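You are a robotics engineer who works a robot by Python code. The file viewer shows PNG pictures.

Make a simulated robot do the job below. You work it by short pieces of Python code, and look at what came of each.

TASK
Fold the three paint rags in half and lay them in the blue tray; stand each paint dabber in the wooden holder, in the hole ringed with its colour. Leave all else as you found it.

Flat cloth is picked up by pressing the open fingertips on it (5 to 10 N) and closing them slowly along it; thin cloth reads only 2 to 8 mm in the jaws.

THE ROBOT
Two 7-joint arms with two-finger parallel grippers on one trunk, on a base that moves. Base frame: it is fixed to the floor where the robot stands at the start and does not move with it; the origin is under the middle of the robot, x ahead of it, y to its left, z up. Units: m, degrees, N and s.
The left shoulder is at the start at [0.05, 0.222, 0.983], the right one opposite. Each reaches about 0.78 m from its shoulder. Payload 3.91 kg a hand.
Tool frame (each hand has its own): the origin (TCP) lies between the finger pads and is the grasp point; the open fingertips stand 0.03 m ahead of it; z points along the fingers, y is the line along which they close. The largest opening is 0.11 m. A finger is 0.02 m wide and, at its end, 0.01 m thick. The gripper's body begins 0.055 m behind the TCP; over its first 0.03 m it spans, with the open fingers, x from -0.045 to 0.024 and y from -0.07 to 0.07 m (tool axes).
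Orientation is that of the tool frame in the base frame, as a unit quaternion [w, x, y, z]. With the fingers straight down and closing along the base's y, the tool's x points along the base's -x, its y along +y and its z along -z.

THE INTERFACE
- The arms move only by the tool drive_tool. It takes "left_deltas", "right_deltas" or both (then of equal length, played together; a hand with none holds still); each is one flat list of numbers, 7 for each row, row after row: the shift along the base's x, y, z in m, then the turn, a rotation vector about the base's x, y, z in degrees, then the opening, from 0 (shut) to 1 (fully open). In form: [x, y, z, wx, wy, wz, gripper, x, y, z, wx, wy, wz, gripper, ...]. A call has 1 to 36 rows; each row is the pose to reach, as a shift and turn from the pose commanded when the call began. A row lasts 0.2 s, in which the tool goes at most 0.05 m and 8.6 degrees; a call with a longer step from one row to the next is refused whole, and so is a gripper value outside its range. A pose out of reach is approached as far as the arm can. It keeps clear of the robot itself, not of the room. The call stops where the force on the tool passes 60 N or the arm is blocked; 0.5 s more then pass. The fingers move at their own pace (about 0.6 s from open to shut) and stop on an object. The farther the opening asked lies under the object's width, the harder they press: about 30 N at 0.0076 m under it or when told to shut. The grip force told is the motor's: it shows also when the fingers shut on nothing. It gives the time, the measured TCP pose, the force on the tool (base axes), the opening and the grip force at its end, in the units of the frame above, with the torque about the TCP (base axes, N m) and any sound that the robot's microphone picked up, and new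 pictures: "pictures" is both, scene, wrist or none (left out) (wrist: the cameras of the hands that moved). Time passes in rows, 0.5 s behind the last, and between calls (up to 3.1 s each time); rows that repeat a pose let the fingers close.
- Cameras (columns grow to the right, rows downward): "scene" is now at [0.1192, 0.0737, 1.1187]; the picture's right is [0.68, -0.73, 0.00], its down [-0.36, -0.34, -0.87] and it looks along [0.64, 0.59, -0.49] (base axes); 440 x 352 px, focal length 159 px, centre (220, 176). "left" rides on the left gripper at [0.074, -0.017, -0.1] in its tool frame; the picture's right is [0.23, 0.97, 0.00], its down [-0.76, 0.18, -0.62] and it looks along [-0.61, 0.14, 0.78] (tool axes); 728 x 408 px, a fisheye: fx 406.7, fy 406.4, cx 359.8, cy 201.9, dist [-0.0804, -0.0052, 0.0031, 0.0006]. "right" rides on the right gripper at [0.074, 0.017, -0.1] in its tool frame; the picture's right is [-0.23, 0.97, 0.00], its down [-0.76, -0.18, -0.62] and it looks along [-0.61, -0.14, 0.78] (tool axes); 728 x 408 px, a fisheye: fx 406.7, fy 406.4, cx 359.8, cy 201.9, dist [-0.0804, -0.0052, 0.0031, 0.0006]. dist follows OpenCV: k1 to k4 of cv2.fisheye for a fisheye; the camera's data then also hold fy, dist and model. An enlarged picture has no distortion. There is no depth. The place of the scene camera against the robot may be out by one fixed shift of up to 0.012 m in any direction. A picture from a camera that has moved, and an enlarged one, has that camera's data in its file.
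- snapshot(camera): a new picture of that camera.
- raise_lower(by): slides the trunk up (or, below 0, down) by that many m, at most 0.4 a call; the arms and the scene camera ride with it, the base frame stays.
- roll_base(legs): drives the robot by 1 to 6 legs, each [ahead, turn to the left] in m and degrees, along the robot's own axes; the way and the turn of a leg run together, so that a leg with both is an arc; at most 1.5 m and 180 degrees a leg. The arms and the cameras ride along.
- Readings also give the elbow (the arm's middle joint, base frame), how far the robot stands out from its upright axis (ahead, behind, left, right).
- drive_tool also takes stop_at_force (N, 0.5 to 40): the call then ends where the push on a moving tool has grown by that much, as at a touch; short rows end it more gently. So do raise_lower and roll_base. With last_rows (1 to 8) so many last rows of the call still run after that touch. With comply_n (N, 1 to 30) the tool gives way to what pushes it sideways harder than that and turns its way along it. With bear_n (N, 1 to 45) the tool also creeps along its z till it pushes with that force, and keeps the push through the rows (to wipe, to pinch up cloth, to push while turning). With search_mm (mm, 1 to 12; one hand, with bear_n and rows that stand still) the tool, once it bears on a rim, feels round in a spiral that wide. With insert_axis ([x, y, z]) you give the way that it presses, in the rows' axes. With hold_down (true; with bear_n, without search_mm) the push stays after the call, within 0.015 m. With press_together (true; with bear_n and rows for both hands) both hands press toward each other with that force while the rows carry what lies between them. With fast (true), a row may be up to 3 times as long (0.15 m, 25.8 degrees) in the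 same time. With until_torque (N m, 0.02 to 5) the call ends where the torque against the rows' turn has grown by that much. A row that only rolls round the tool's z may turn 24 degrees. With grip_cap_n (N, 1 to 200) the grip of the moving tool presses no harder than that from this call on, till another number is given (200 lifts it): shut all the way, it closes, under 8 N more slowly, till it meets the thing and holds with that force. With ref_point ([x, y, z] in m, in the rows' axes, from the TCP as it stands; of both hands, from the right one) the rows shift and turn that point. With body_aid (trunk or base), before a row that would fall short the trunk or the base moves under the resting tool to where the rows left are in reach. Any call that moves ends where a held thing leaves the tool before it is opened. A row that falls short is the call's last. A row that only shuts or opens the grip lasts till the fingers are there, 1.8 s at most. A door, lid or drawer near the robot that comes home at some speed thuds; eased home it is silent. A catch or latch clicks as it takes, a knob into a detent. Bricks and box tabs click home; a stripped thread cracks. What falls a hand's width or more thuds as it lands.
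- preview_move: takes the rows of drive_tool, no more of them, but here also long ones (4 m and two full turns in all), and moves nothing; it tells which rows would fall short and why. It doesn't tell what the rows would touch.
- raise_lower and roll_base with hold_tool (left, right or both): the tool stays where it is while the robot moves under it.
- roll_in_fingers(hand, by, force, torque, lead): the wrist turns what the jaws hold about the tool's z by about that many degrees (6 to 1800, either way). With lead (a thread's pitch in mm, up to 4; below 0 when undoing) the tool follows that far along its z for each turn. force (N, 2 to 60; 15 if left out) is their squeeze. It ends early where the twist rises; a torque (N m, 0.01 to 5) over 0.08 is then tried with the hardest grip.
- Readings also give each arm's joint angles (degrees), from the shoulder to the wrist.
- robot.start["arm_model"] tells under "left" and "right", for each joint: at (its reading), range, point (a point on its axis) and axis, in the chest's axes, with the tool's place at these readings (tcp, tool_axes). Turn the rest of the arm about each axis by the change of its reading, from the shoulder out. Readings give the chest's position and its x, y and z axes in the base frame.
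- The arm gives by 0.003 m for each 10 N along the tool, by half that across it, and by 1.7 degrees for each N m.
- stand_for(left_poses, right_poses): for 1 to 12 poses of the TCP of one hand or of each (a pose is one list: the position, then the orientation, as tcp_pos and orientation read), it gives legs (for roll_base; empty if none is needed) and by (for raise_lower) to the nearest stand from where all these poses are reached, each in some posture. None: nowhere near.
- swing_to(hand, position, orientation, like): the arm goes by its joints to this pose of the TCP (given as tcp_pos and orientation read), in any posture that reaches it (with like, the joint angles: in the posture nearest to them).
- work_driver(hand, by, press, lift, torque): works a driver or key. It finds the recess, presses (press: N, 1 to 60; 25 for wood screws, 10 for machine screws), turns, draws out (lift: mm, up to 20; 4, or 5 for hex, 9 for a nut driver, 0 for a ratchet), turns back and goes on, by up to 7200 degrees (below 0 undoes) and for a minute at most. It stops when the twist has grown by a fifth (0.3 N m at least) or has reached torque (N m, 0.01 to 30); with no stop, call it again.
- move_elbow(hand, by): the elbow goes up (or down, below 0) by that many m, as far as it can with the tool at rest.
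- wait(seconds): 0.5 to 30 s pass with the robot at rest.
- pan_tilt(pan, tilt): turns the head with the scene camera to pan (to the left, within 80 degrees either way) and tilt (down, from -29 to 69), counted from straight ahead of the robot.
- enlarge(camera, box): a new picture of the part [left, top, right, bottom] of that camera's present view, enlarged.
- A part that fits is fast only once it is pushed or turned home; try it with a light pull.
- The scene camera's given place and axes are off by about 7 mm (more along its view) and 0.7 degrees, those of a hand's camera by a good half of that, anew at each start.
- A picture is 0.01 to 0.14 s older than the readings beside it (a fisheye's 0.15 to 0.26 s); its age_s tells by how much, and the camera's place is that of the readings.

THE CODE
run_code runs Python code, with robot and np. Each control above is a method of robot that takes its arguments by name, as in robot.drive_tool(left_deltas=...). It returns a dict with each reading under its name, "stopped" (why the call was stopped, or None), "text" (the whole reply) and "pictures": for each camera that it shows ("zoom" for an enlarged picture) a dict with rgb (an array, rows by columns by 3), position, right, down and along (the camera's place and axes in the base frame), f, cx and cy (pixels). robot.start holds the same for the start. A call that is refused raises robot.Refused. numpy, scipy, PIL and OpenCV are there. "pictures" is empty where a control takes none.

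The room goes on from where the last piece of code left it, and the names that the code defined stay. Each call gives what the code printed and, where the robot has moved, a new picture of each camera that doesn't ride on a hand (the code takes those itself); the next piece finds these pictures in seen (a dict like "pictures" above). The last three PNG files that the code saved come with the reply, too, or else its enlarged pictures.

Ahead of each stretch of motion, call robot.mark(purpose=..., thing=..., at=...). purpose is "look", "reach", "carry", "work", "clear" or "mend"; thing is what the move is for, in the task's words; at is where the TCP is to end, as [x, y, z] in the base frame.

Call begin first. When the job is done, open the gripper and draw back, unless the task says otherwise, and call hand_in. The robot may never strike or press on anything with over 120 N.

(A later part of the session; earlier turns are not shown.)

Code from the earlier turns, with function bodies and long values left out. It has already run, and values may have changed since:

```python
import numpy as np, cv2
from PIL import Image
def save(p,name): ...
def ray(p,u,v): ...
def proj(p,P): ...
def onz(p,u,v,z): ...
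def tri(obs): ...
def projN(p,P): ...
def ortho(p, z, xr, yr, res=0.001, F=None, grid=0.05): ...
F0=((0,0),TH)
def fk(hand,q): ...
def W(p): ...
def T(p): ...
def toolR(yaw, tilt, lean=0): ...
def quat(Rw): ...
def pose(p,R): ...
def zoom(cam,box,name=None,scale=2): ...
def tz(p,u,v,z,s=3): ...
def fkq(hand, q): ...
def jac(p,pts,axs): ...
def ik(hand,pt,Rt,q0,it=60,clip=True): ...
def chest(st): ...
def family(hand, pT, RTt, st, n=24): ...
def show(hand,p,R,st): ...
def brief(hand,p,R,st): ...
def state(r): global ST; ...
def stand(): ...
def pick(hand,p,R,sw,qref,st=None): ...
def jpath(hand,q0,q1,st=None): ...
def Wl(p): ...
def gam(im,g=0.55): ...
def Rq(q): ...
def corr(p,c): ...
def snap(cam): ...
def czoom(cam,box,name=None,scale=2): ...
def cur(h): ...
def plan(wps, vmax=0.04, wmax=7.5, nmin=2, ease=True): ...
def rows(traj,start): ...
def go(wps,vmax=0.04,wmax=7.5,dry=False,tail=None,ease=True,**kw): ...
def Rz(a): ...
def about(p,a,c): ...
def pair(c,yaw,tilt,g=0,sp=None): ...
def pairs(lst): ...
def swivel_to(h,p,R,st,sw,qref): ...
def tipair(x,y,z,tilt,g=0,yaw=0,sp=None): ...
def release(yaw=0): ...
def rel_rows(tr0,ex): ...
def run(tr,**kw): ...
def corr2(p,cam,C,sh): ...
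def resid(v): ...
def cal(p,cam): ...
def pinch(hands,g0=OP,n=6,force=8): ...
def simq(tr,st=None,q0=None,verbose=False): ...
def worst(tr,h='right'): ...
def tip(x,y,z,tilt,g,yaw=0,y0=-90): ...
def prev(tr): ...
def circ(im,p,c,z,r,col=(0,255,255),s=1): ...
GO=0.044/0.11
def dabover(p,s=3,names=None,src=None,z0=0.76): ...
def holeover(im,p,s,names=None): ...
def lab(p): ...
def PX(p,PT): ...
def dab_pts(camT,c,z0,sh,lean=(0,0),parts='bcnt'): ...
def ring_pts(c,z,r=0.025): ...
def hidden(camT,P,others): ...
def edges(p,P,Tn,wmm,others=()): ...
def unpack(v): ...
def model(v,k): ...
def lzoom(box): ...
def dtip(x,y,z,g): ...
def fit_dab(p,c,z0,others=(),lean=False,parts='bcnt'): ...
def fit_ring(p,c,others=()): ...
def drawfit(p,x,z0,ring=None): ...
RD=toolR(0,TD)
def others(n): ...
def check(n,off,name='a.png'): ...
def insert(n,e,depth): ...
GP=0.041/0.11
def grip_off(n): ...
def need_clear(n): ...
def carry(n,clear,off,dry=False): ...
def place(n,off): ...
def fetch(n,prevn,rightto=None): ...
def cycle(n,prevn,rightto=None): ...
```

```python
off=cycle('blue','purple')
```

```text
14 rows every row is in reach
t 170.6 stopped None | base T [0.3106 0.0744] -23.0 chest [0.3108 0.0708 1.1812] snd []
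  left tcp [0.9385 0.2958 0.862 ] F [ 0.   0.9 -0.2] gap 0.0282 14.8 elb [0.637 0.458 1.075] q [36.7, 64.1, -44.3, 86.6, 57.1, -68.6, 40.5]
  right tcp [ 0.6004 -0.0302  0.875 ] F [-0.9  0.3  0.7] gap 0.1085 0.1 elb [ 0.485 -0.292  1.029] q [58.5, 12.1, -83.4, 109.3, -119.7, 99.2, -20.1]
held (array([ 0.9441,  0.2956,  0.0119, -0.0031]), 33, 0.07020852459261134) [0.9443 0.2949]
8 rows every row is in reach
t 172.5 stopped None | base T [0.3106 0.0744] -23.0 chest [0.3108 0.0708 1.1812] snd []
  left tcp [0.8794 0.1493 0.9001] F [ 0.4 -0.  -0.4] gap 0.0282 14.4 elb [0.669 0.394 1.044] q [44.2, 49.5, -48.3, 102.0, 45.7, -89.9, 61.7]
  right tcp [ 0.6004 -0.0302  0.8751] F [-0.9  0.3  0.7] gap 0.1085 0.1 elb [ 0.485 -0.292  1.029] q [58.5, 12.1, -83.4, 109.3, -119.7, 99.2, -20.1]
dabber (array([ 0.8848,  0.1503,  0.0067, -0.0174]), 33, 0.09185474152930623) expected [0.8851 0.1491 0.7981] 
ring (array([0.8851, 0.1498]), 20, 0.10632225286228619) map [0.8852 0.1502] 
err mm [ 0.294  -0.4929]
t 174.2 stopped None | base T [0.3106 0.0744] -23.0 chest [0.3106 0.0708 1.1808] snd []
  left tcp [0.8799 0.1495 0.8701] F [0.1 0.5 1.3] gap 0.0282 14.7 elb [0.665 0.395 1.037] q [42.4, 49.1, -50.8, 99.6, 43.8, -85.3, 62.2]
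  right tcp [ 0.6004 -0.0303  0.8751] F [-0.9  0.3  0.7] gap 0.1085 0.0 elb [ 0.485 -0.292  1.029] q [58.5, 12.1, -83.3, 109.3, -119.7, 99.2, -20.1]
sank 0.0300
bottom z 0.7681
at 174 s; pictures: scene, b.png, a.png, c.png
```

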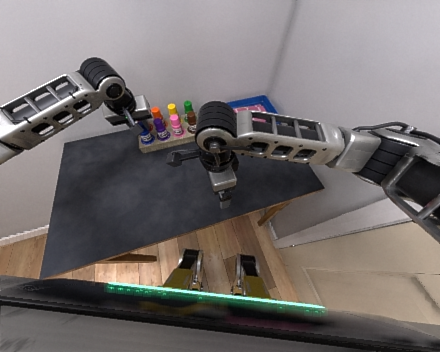

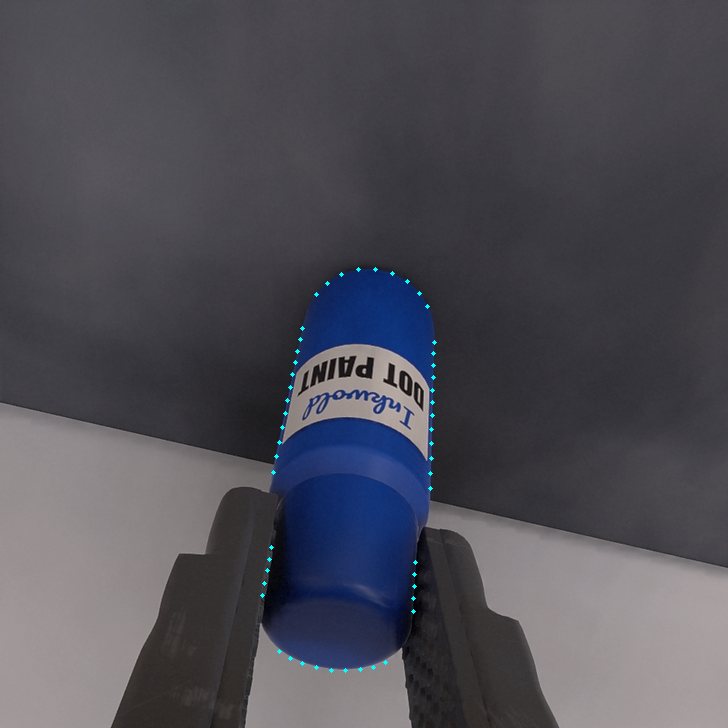

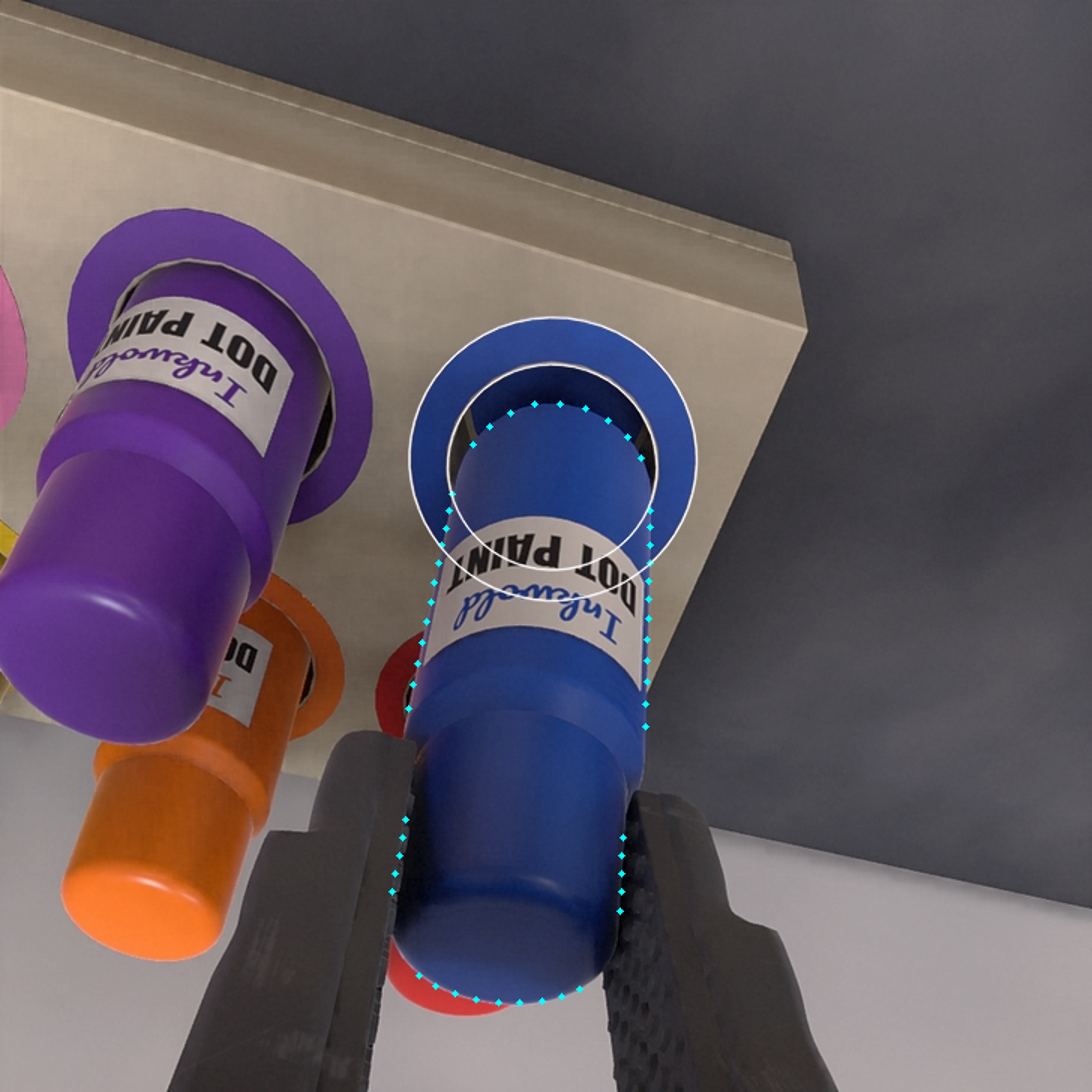

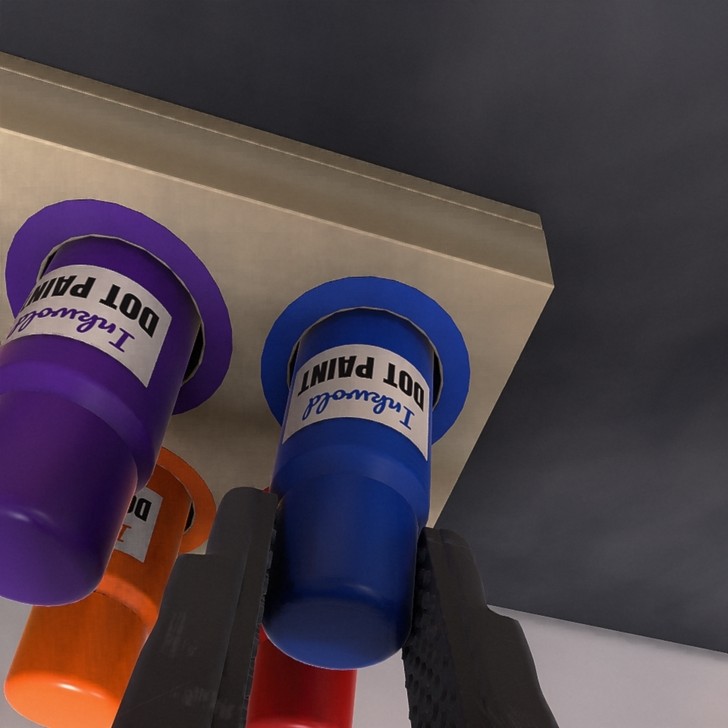

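```python
p0,R0_,_=cur('left')
w=[(p0+[0,0,0.025],RD,GP),(p0+[-0.015,0.005,0.055],RD,GO),(np.array([0.80,0.21,0.95]),toolR(0,14),0.8),(np.array([0.72,0.28,0.95]),toolR(0,8),1.0)]
tr={'left':[(p0,R0_,GP)]+plan({'left':[(p0,R0_,GP)]+w},0.035,6)['left']}; prev(tr)
robot.mark(purpose='clear',thing='blue paint dabber',at=Wl(w[-1][0]))
r=run(tr)
czoom('scene',[120,80,300,200],'a.png',3)
b=czoom('right',[560,60,728,300]); c=czoom('left',[0,0,330,220])
Image.fromarray(np.hstack([gam(b['rgb'],0.8),c['rgb']])).save('b.png')
Image.fromarray(np.vstack([snap('right')['rgb'],snap('left')['rgb']])).save('c.png')
```

```text
10 rows every row is in reach
t 176.8 stopped None | base T [0.3106 0.0744] -23.0 chest [0.3106 0.0708 1.1808] snd []
  left tcp [0.7195 0.2799 0.9499] F [-0.1 -0.4 -0.7] gap 0.11 0.0 elb [0.562 0.527 1.214] q [25.2, 98.2, -39.5, 136.8, 77.0, -71.4, 68.5]
  right tcp [ 0.6004 -0.0304  0.875 ] F [-0.9  0.3  0.7] gap 0.1085 0.1 elb [ 0.485 -0.292  1.029] q [58.5, 12.1, -83.3, 109.3, -119.6, 99.2, -20.1]
at 177 s; pictures: scene, a.png, b.png, c.png
```

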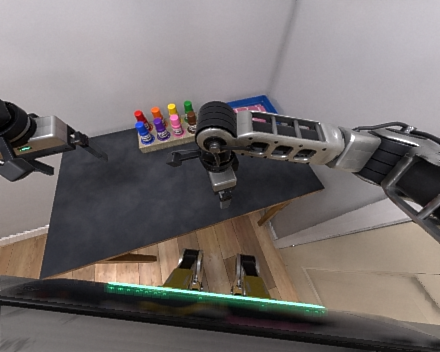

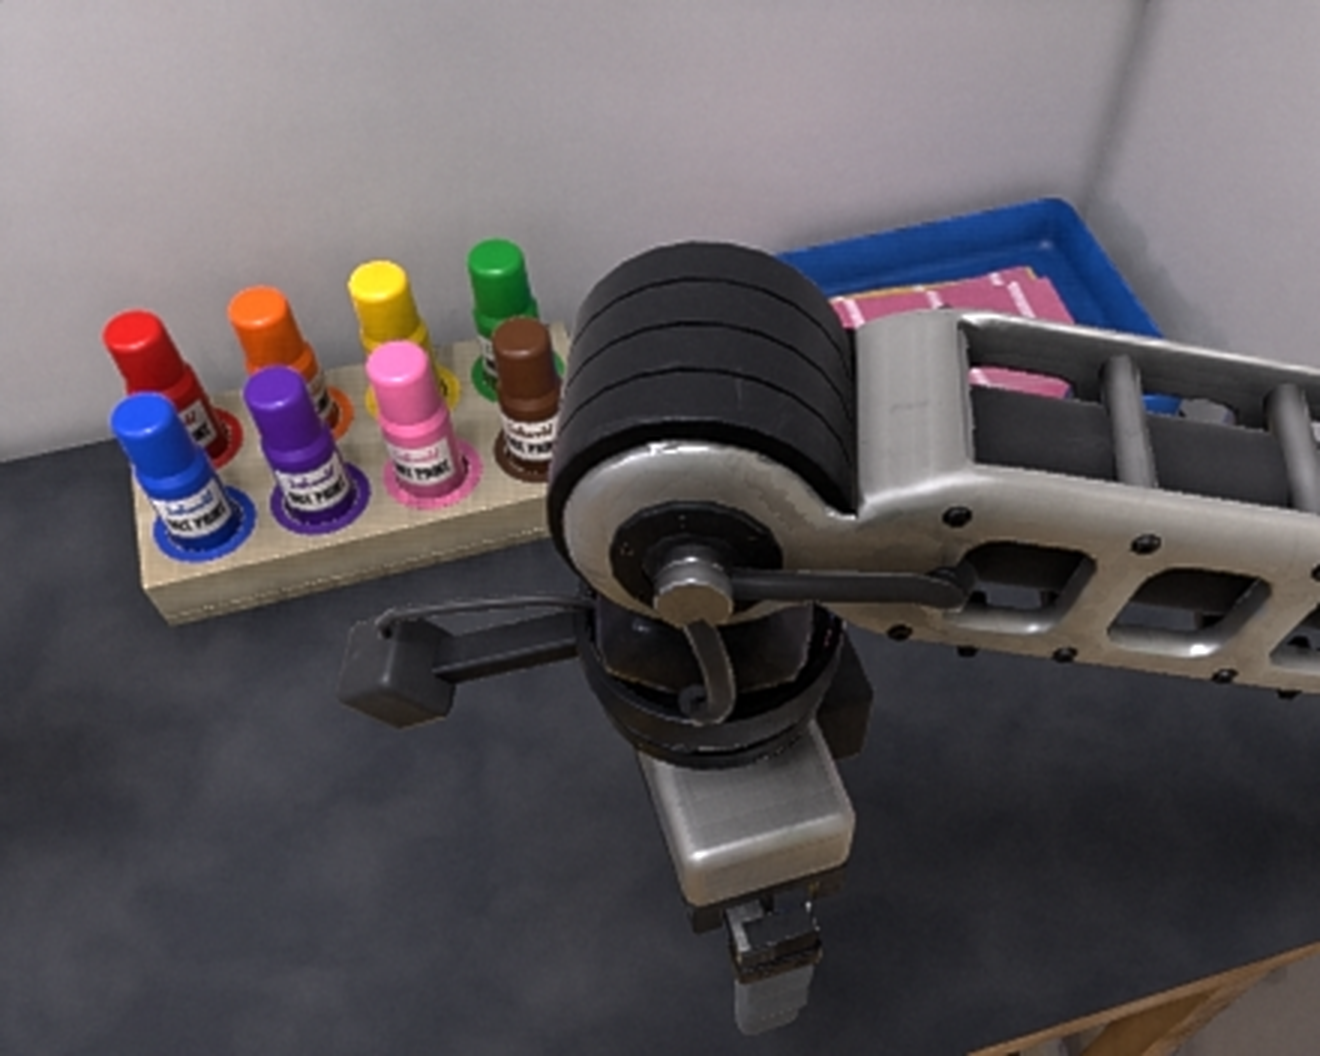

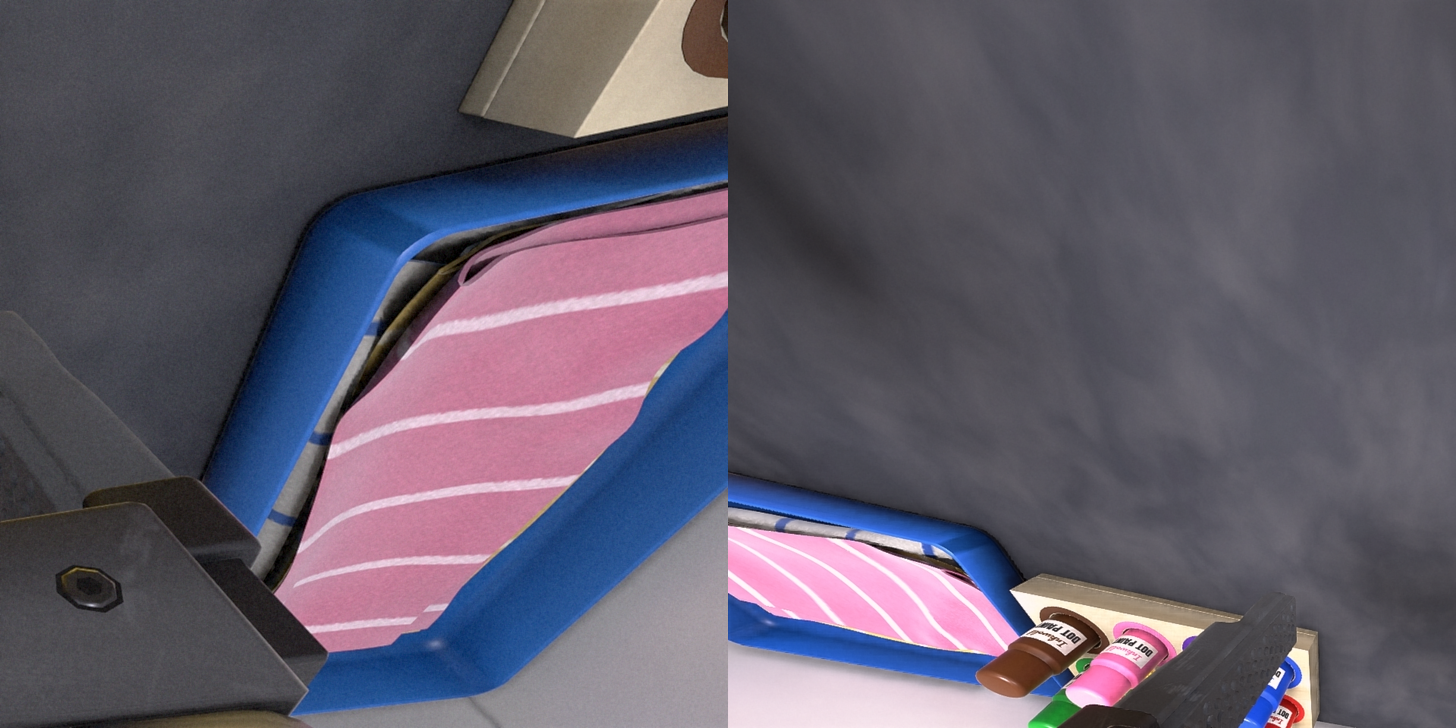

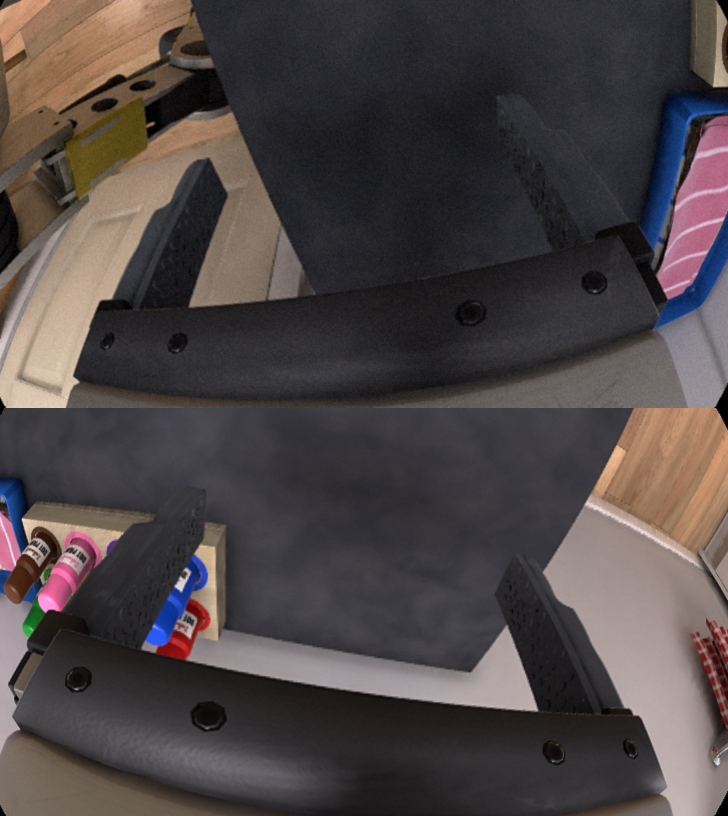

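```python
c2=czoom('left',[0,40,70,200]); b2=czoom('right',[650,100,728,320])
Image.fromarray(np.hstack([gam(b2['rgb'],0.8),c2['rgb']])).save('a.png')
Image.fromarray(np.hstack([ortho(p,0.778,(0.78,1.02),(-0.40,-0.04),res=0.0005,F=F0) for p in (b2,c2)])).save('b.png')
```

```text
at 177 s; pictures: a.png, b.png
```

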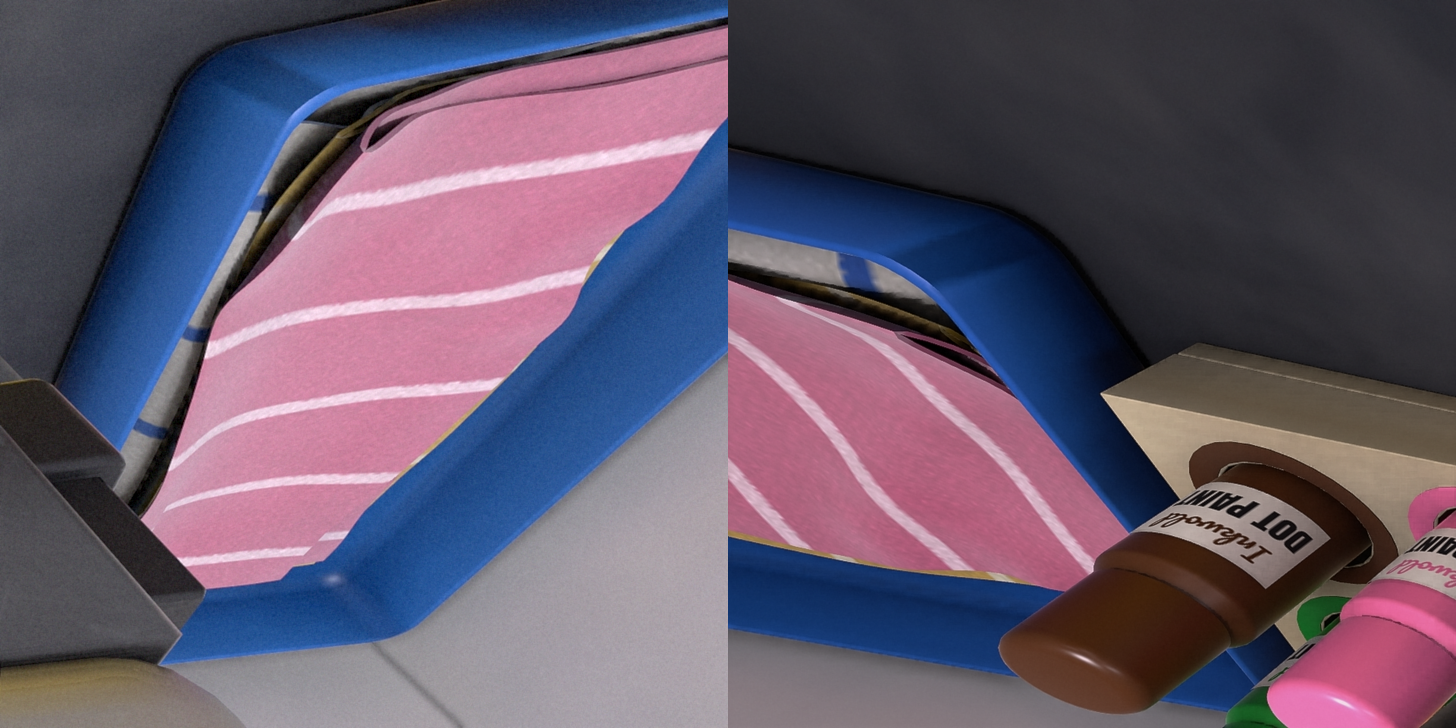

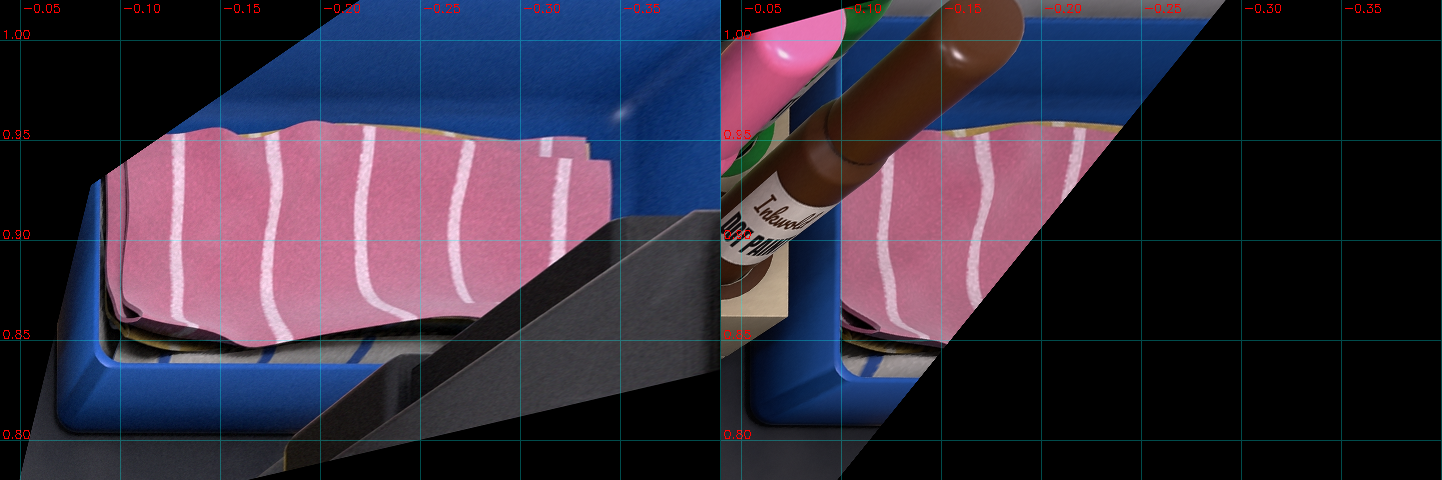

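Request:
hand_in()

```text
Handed in.
```

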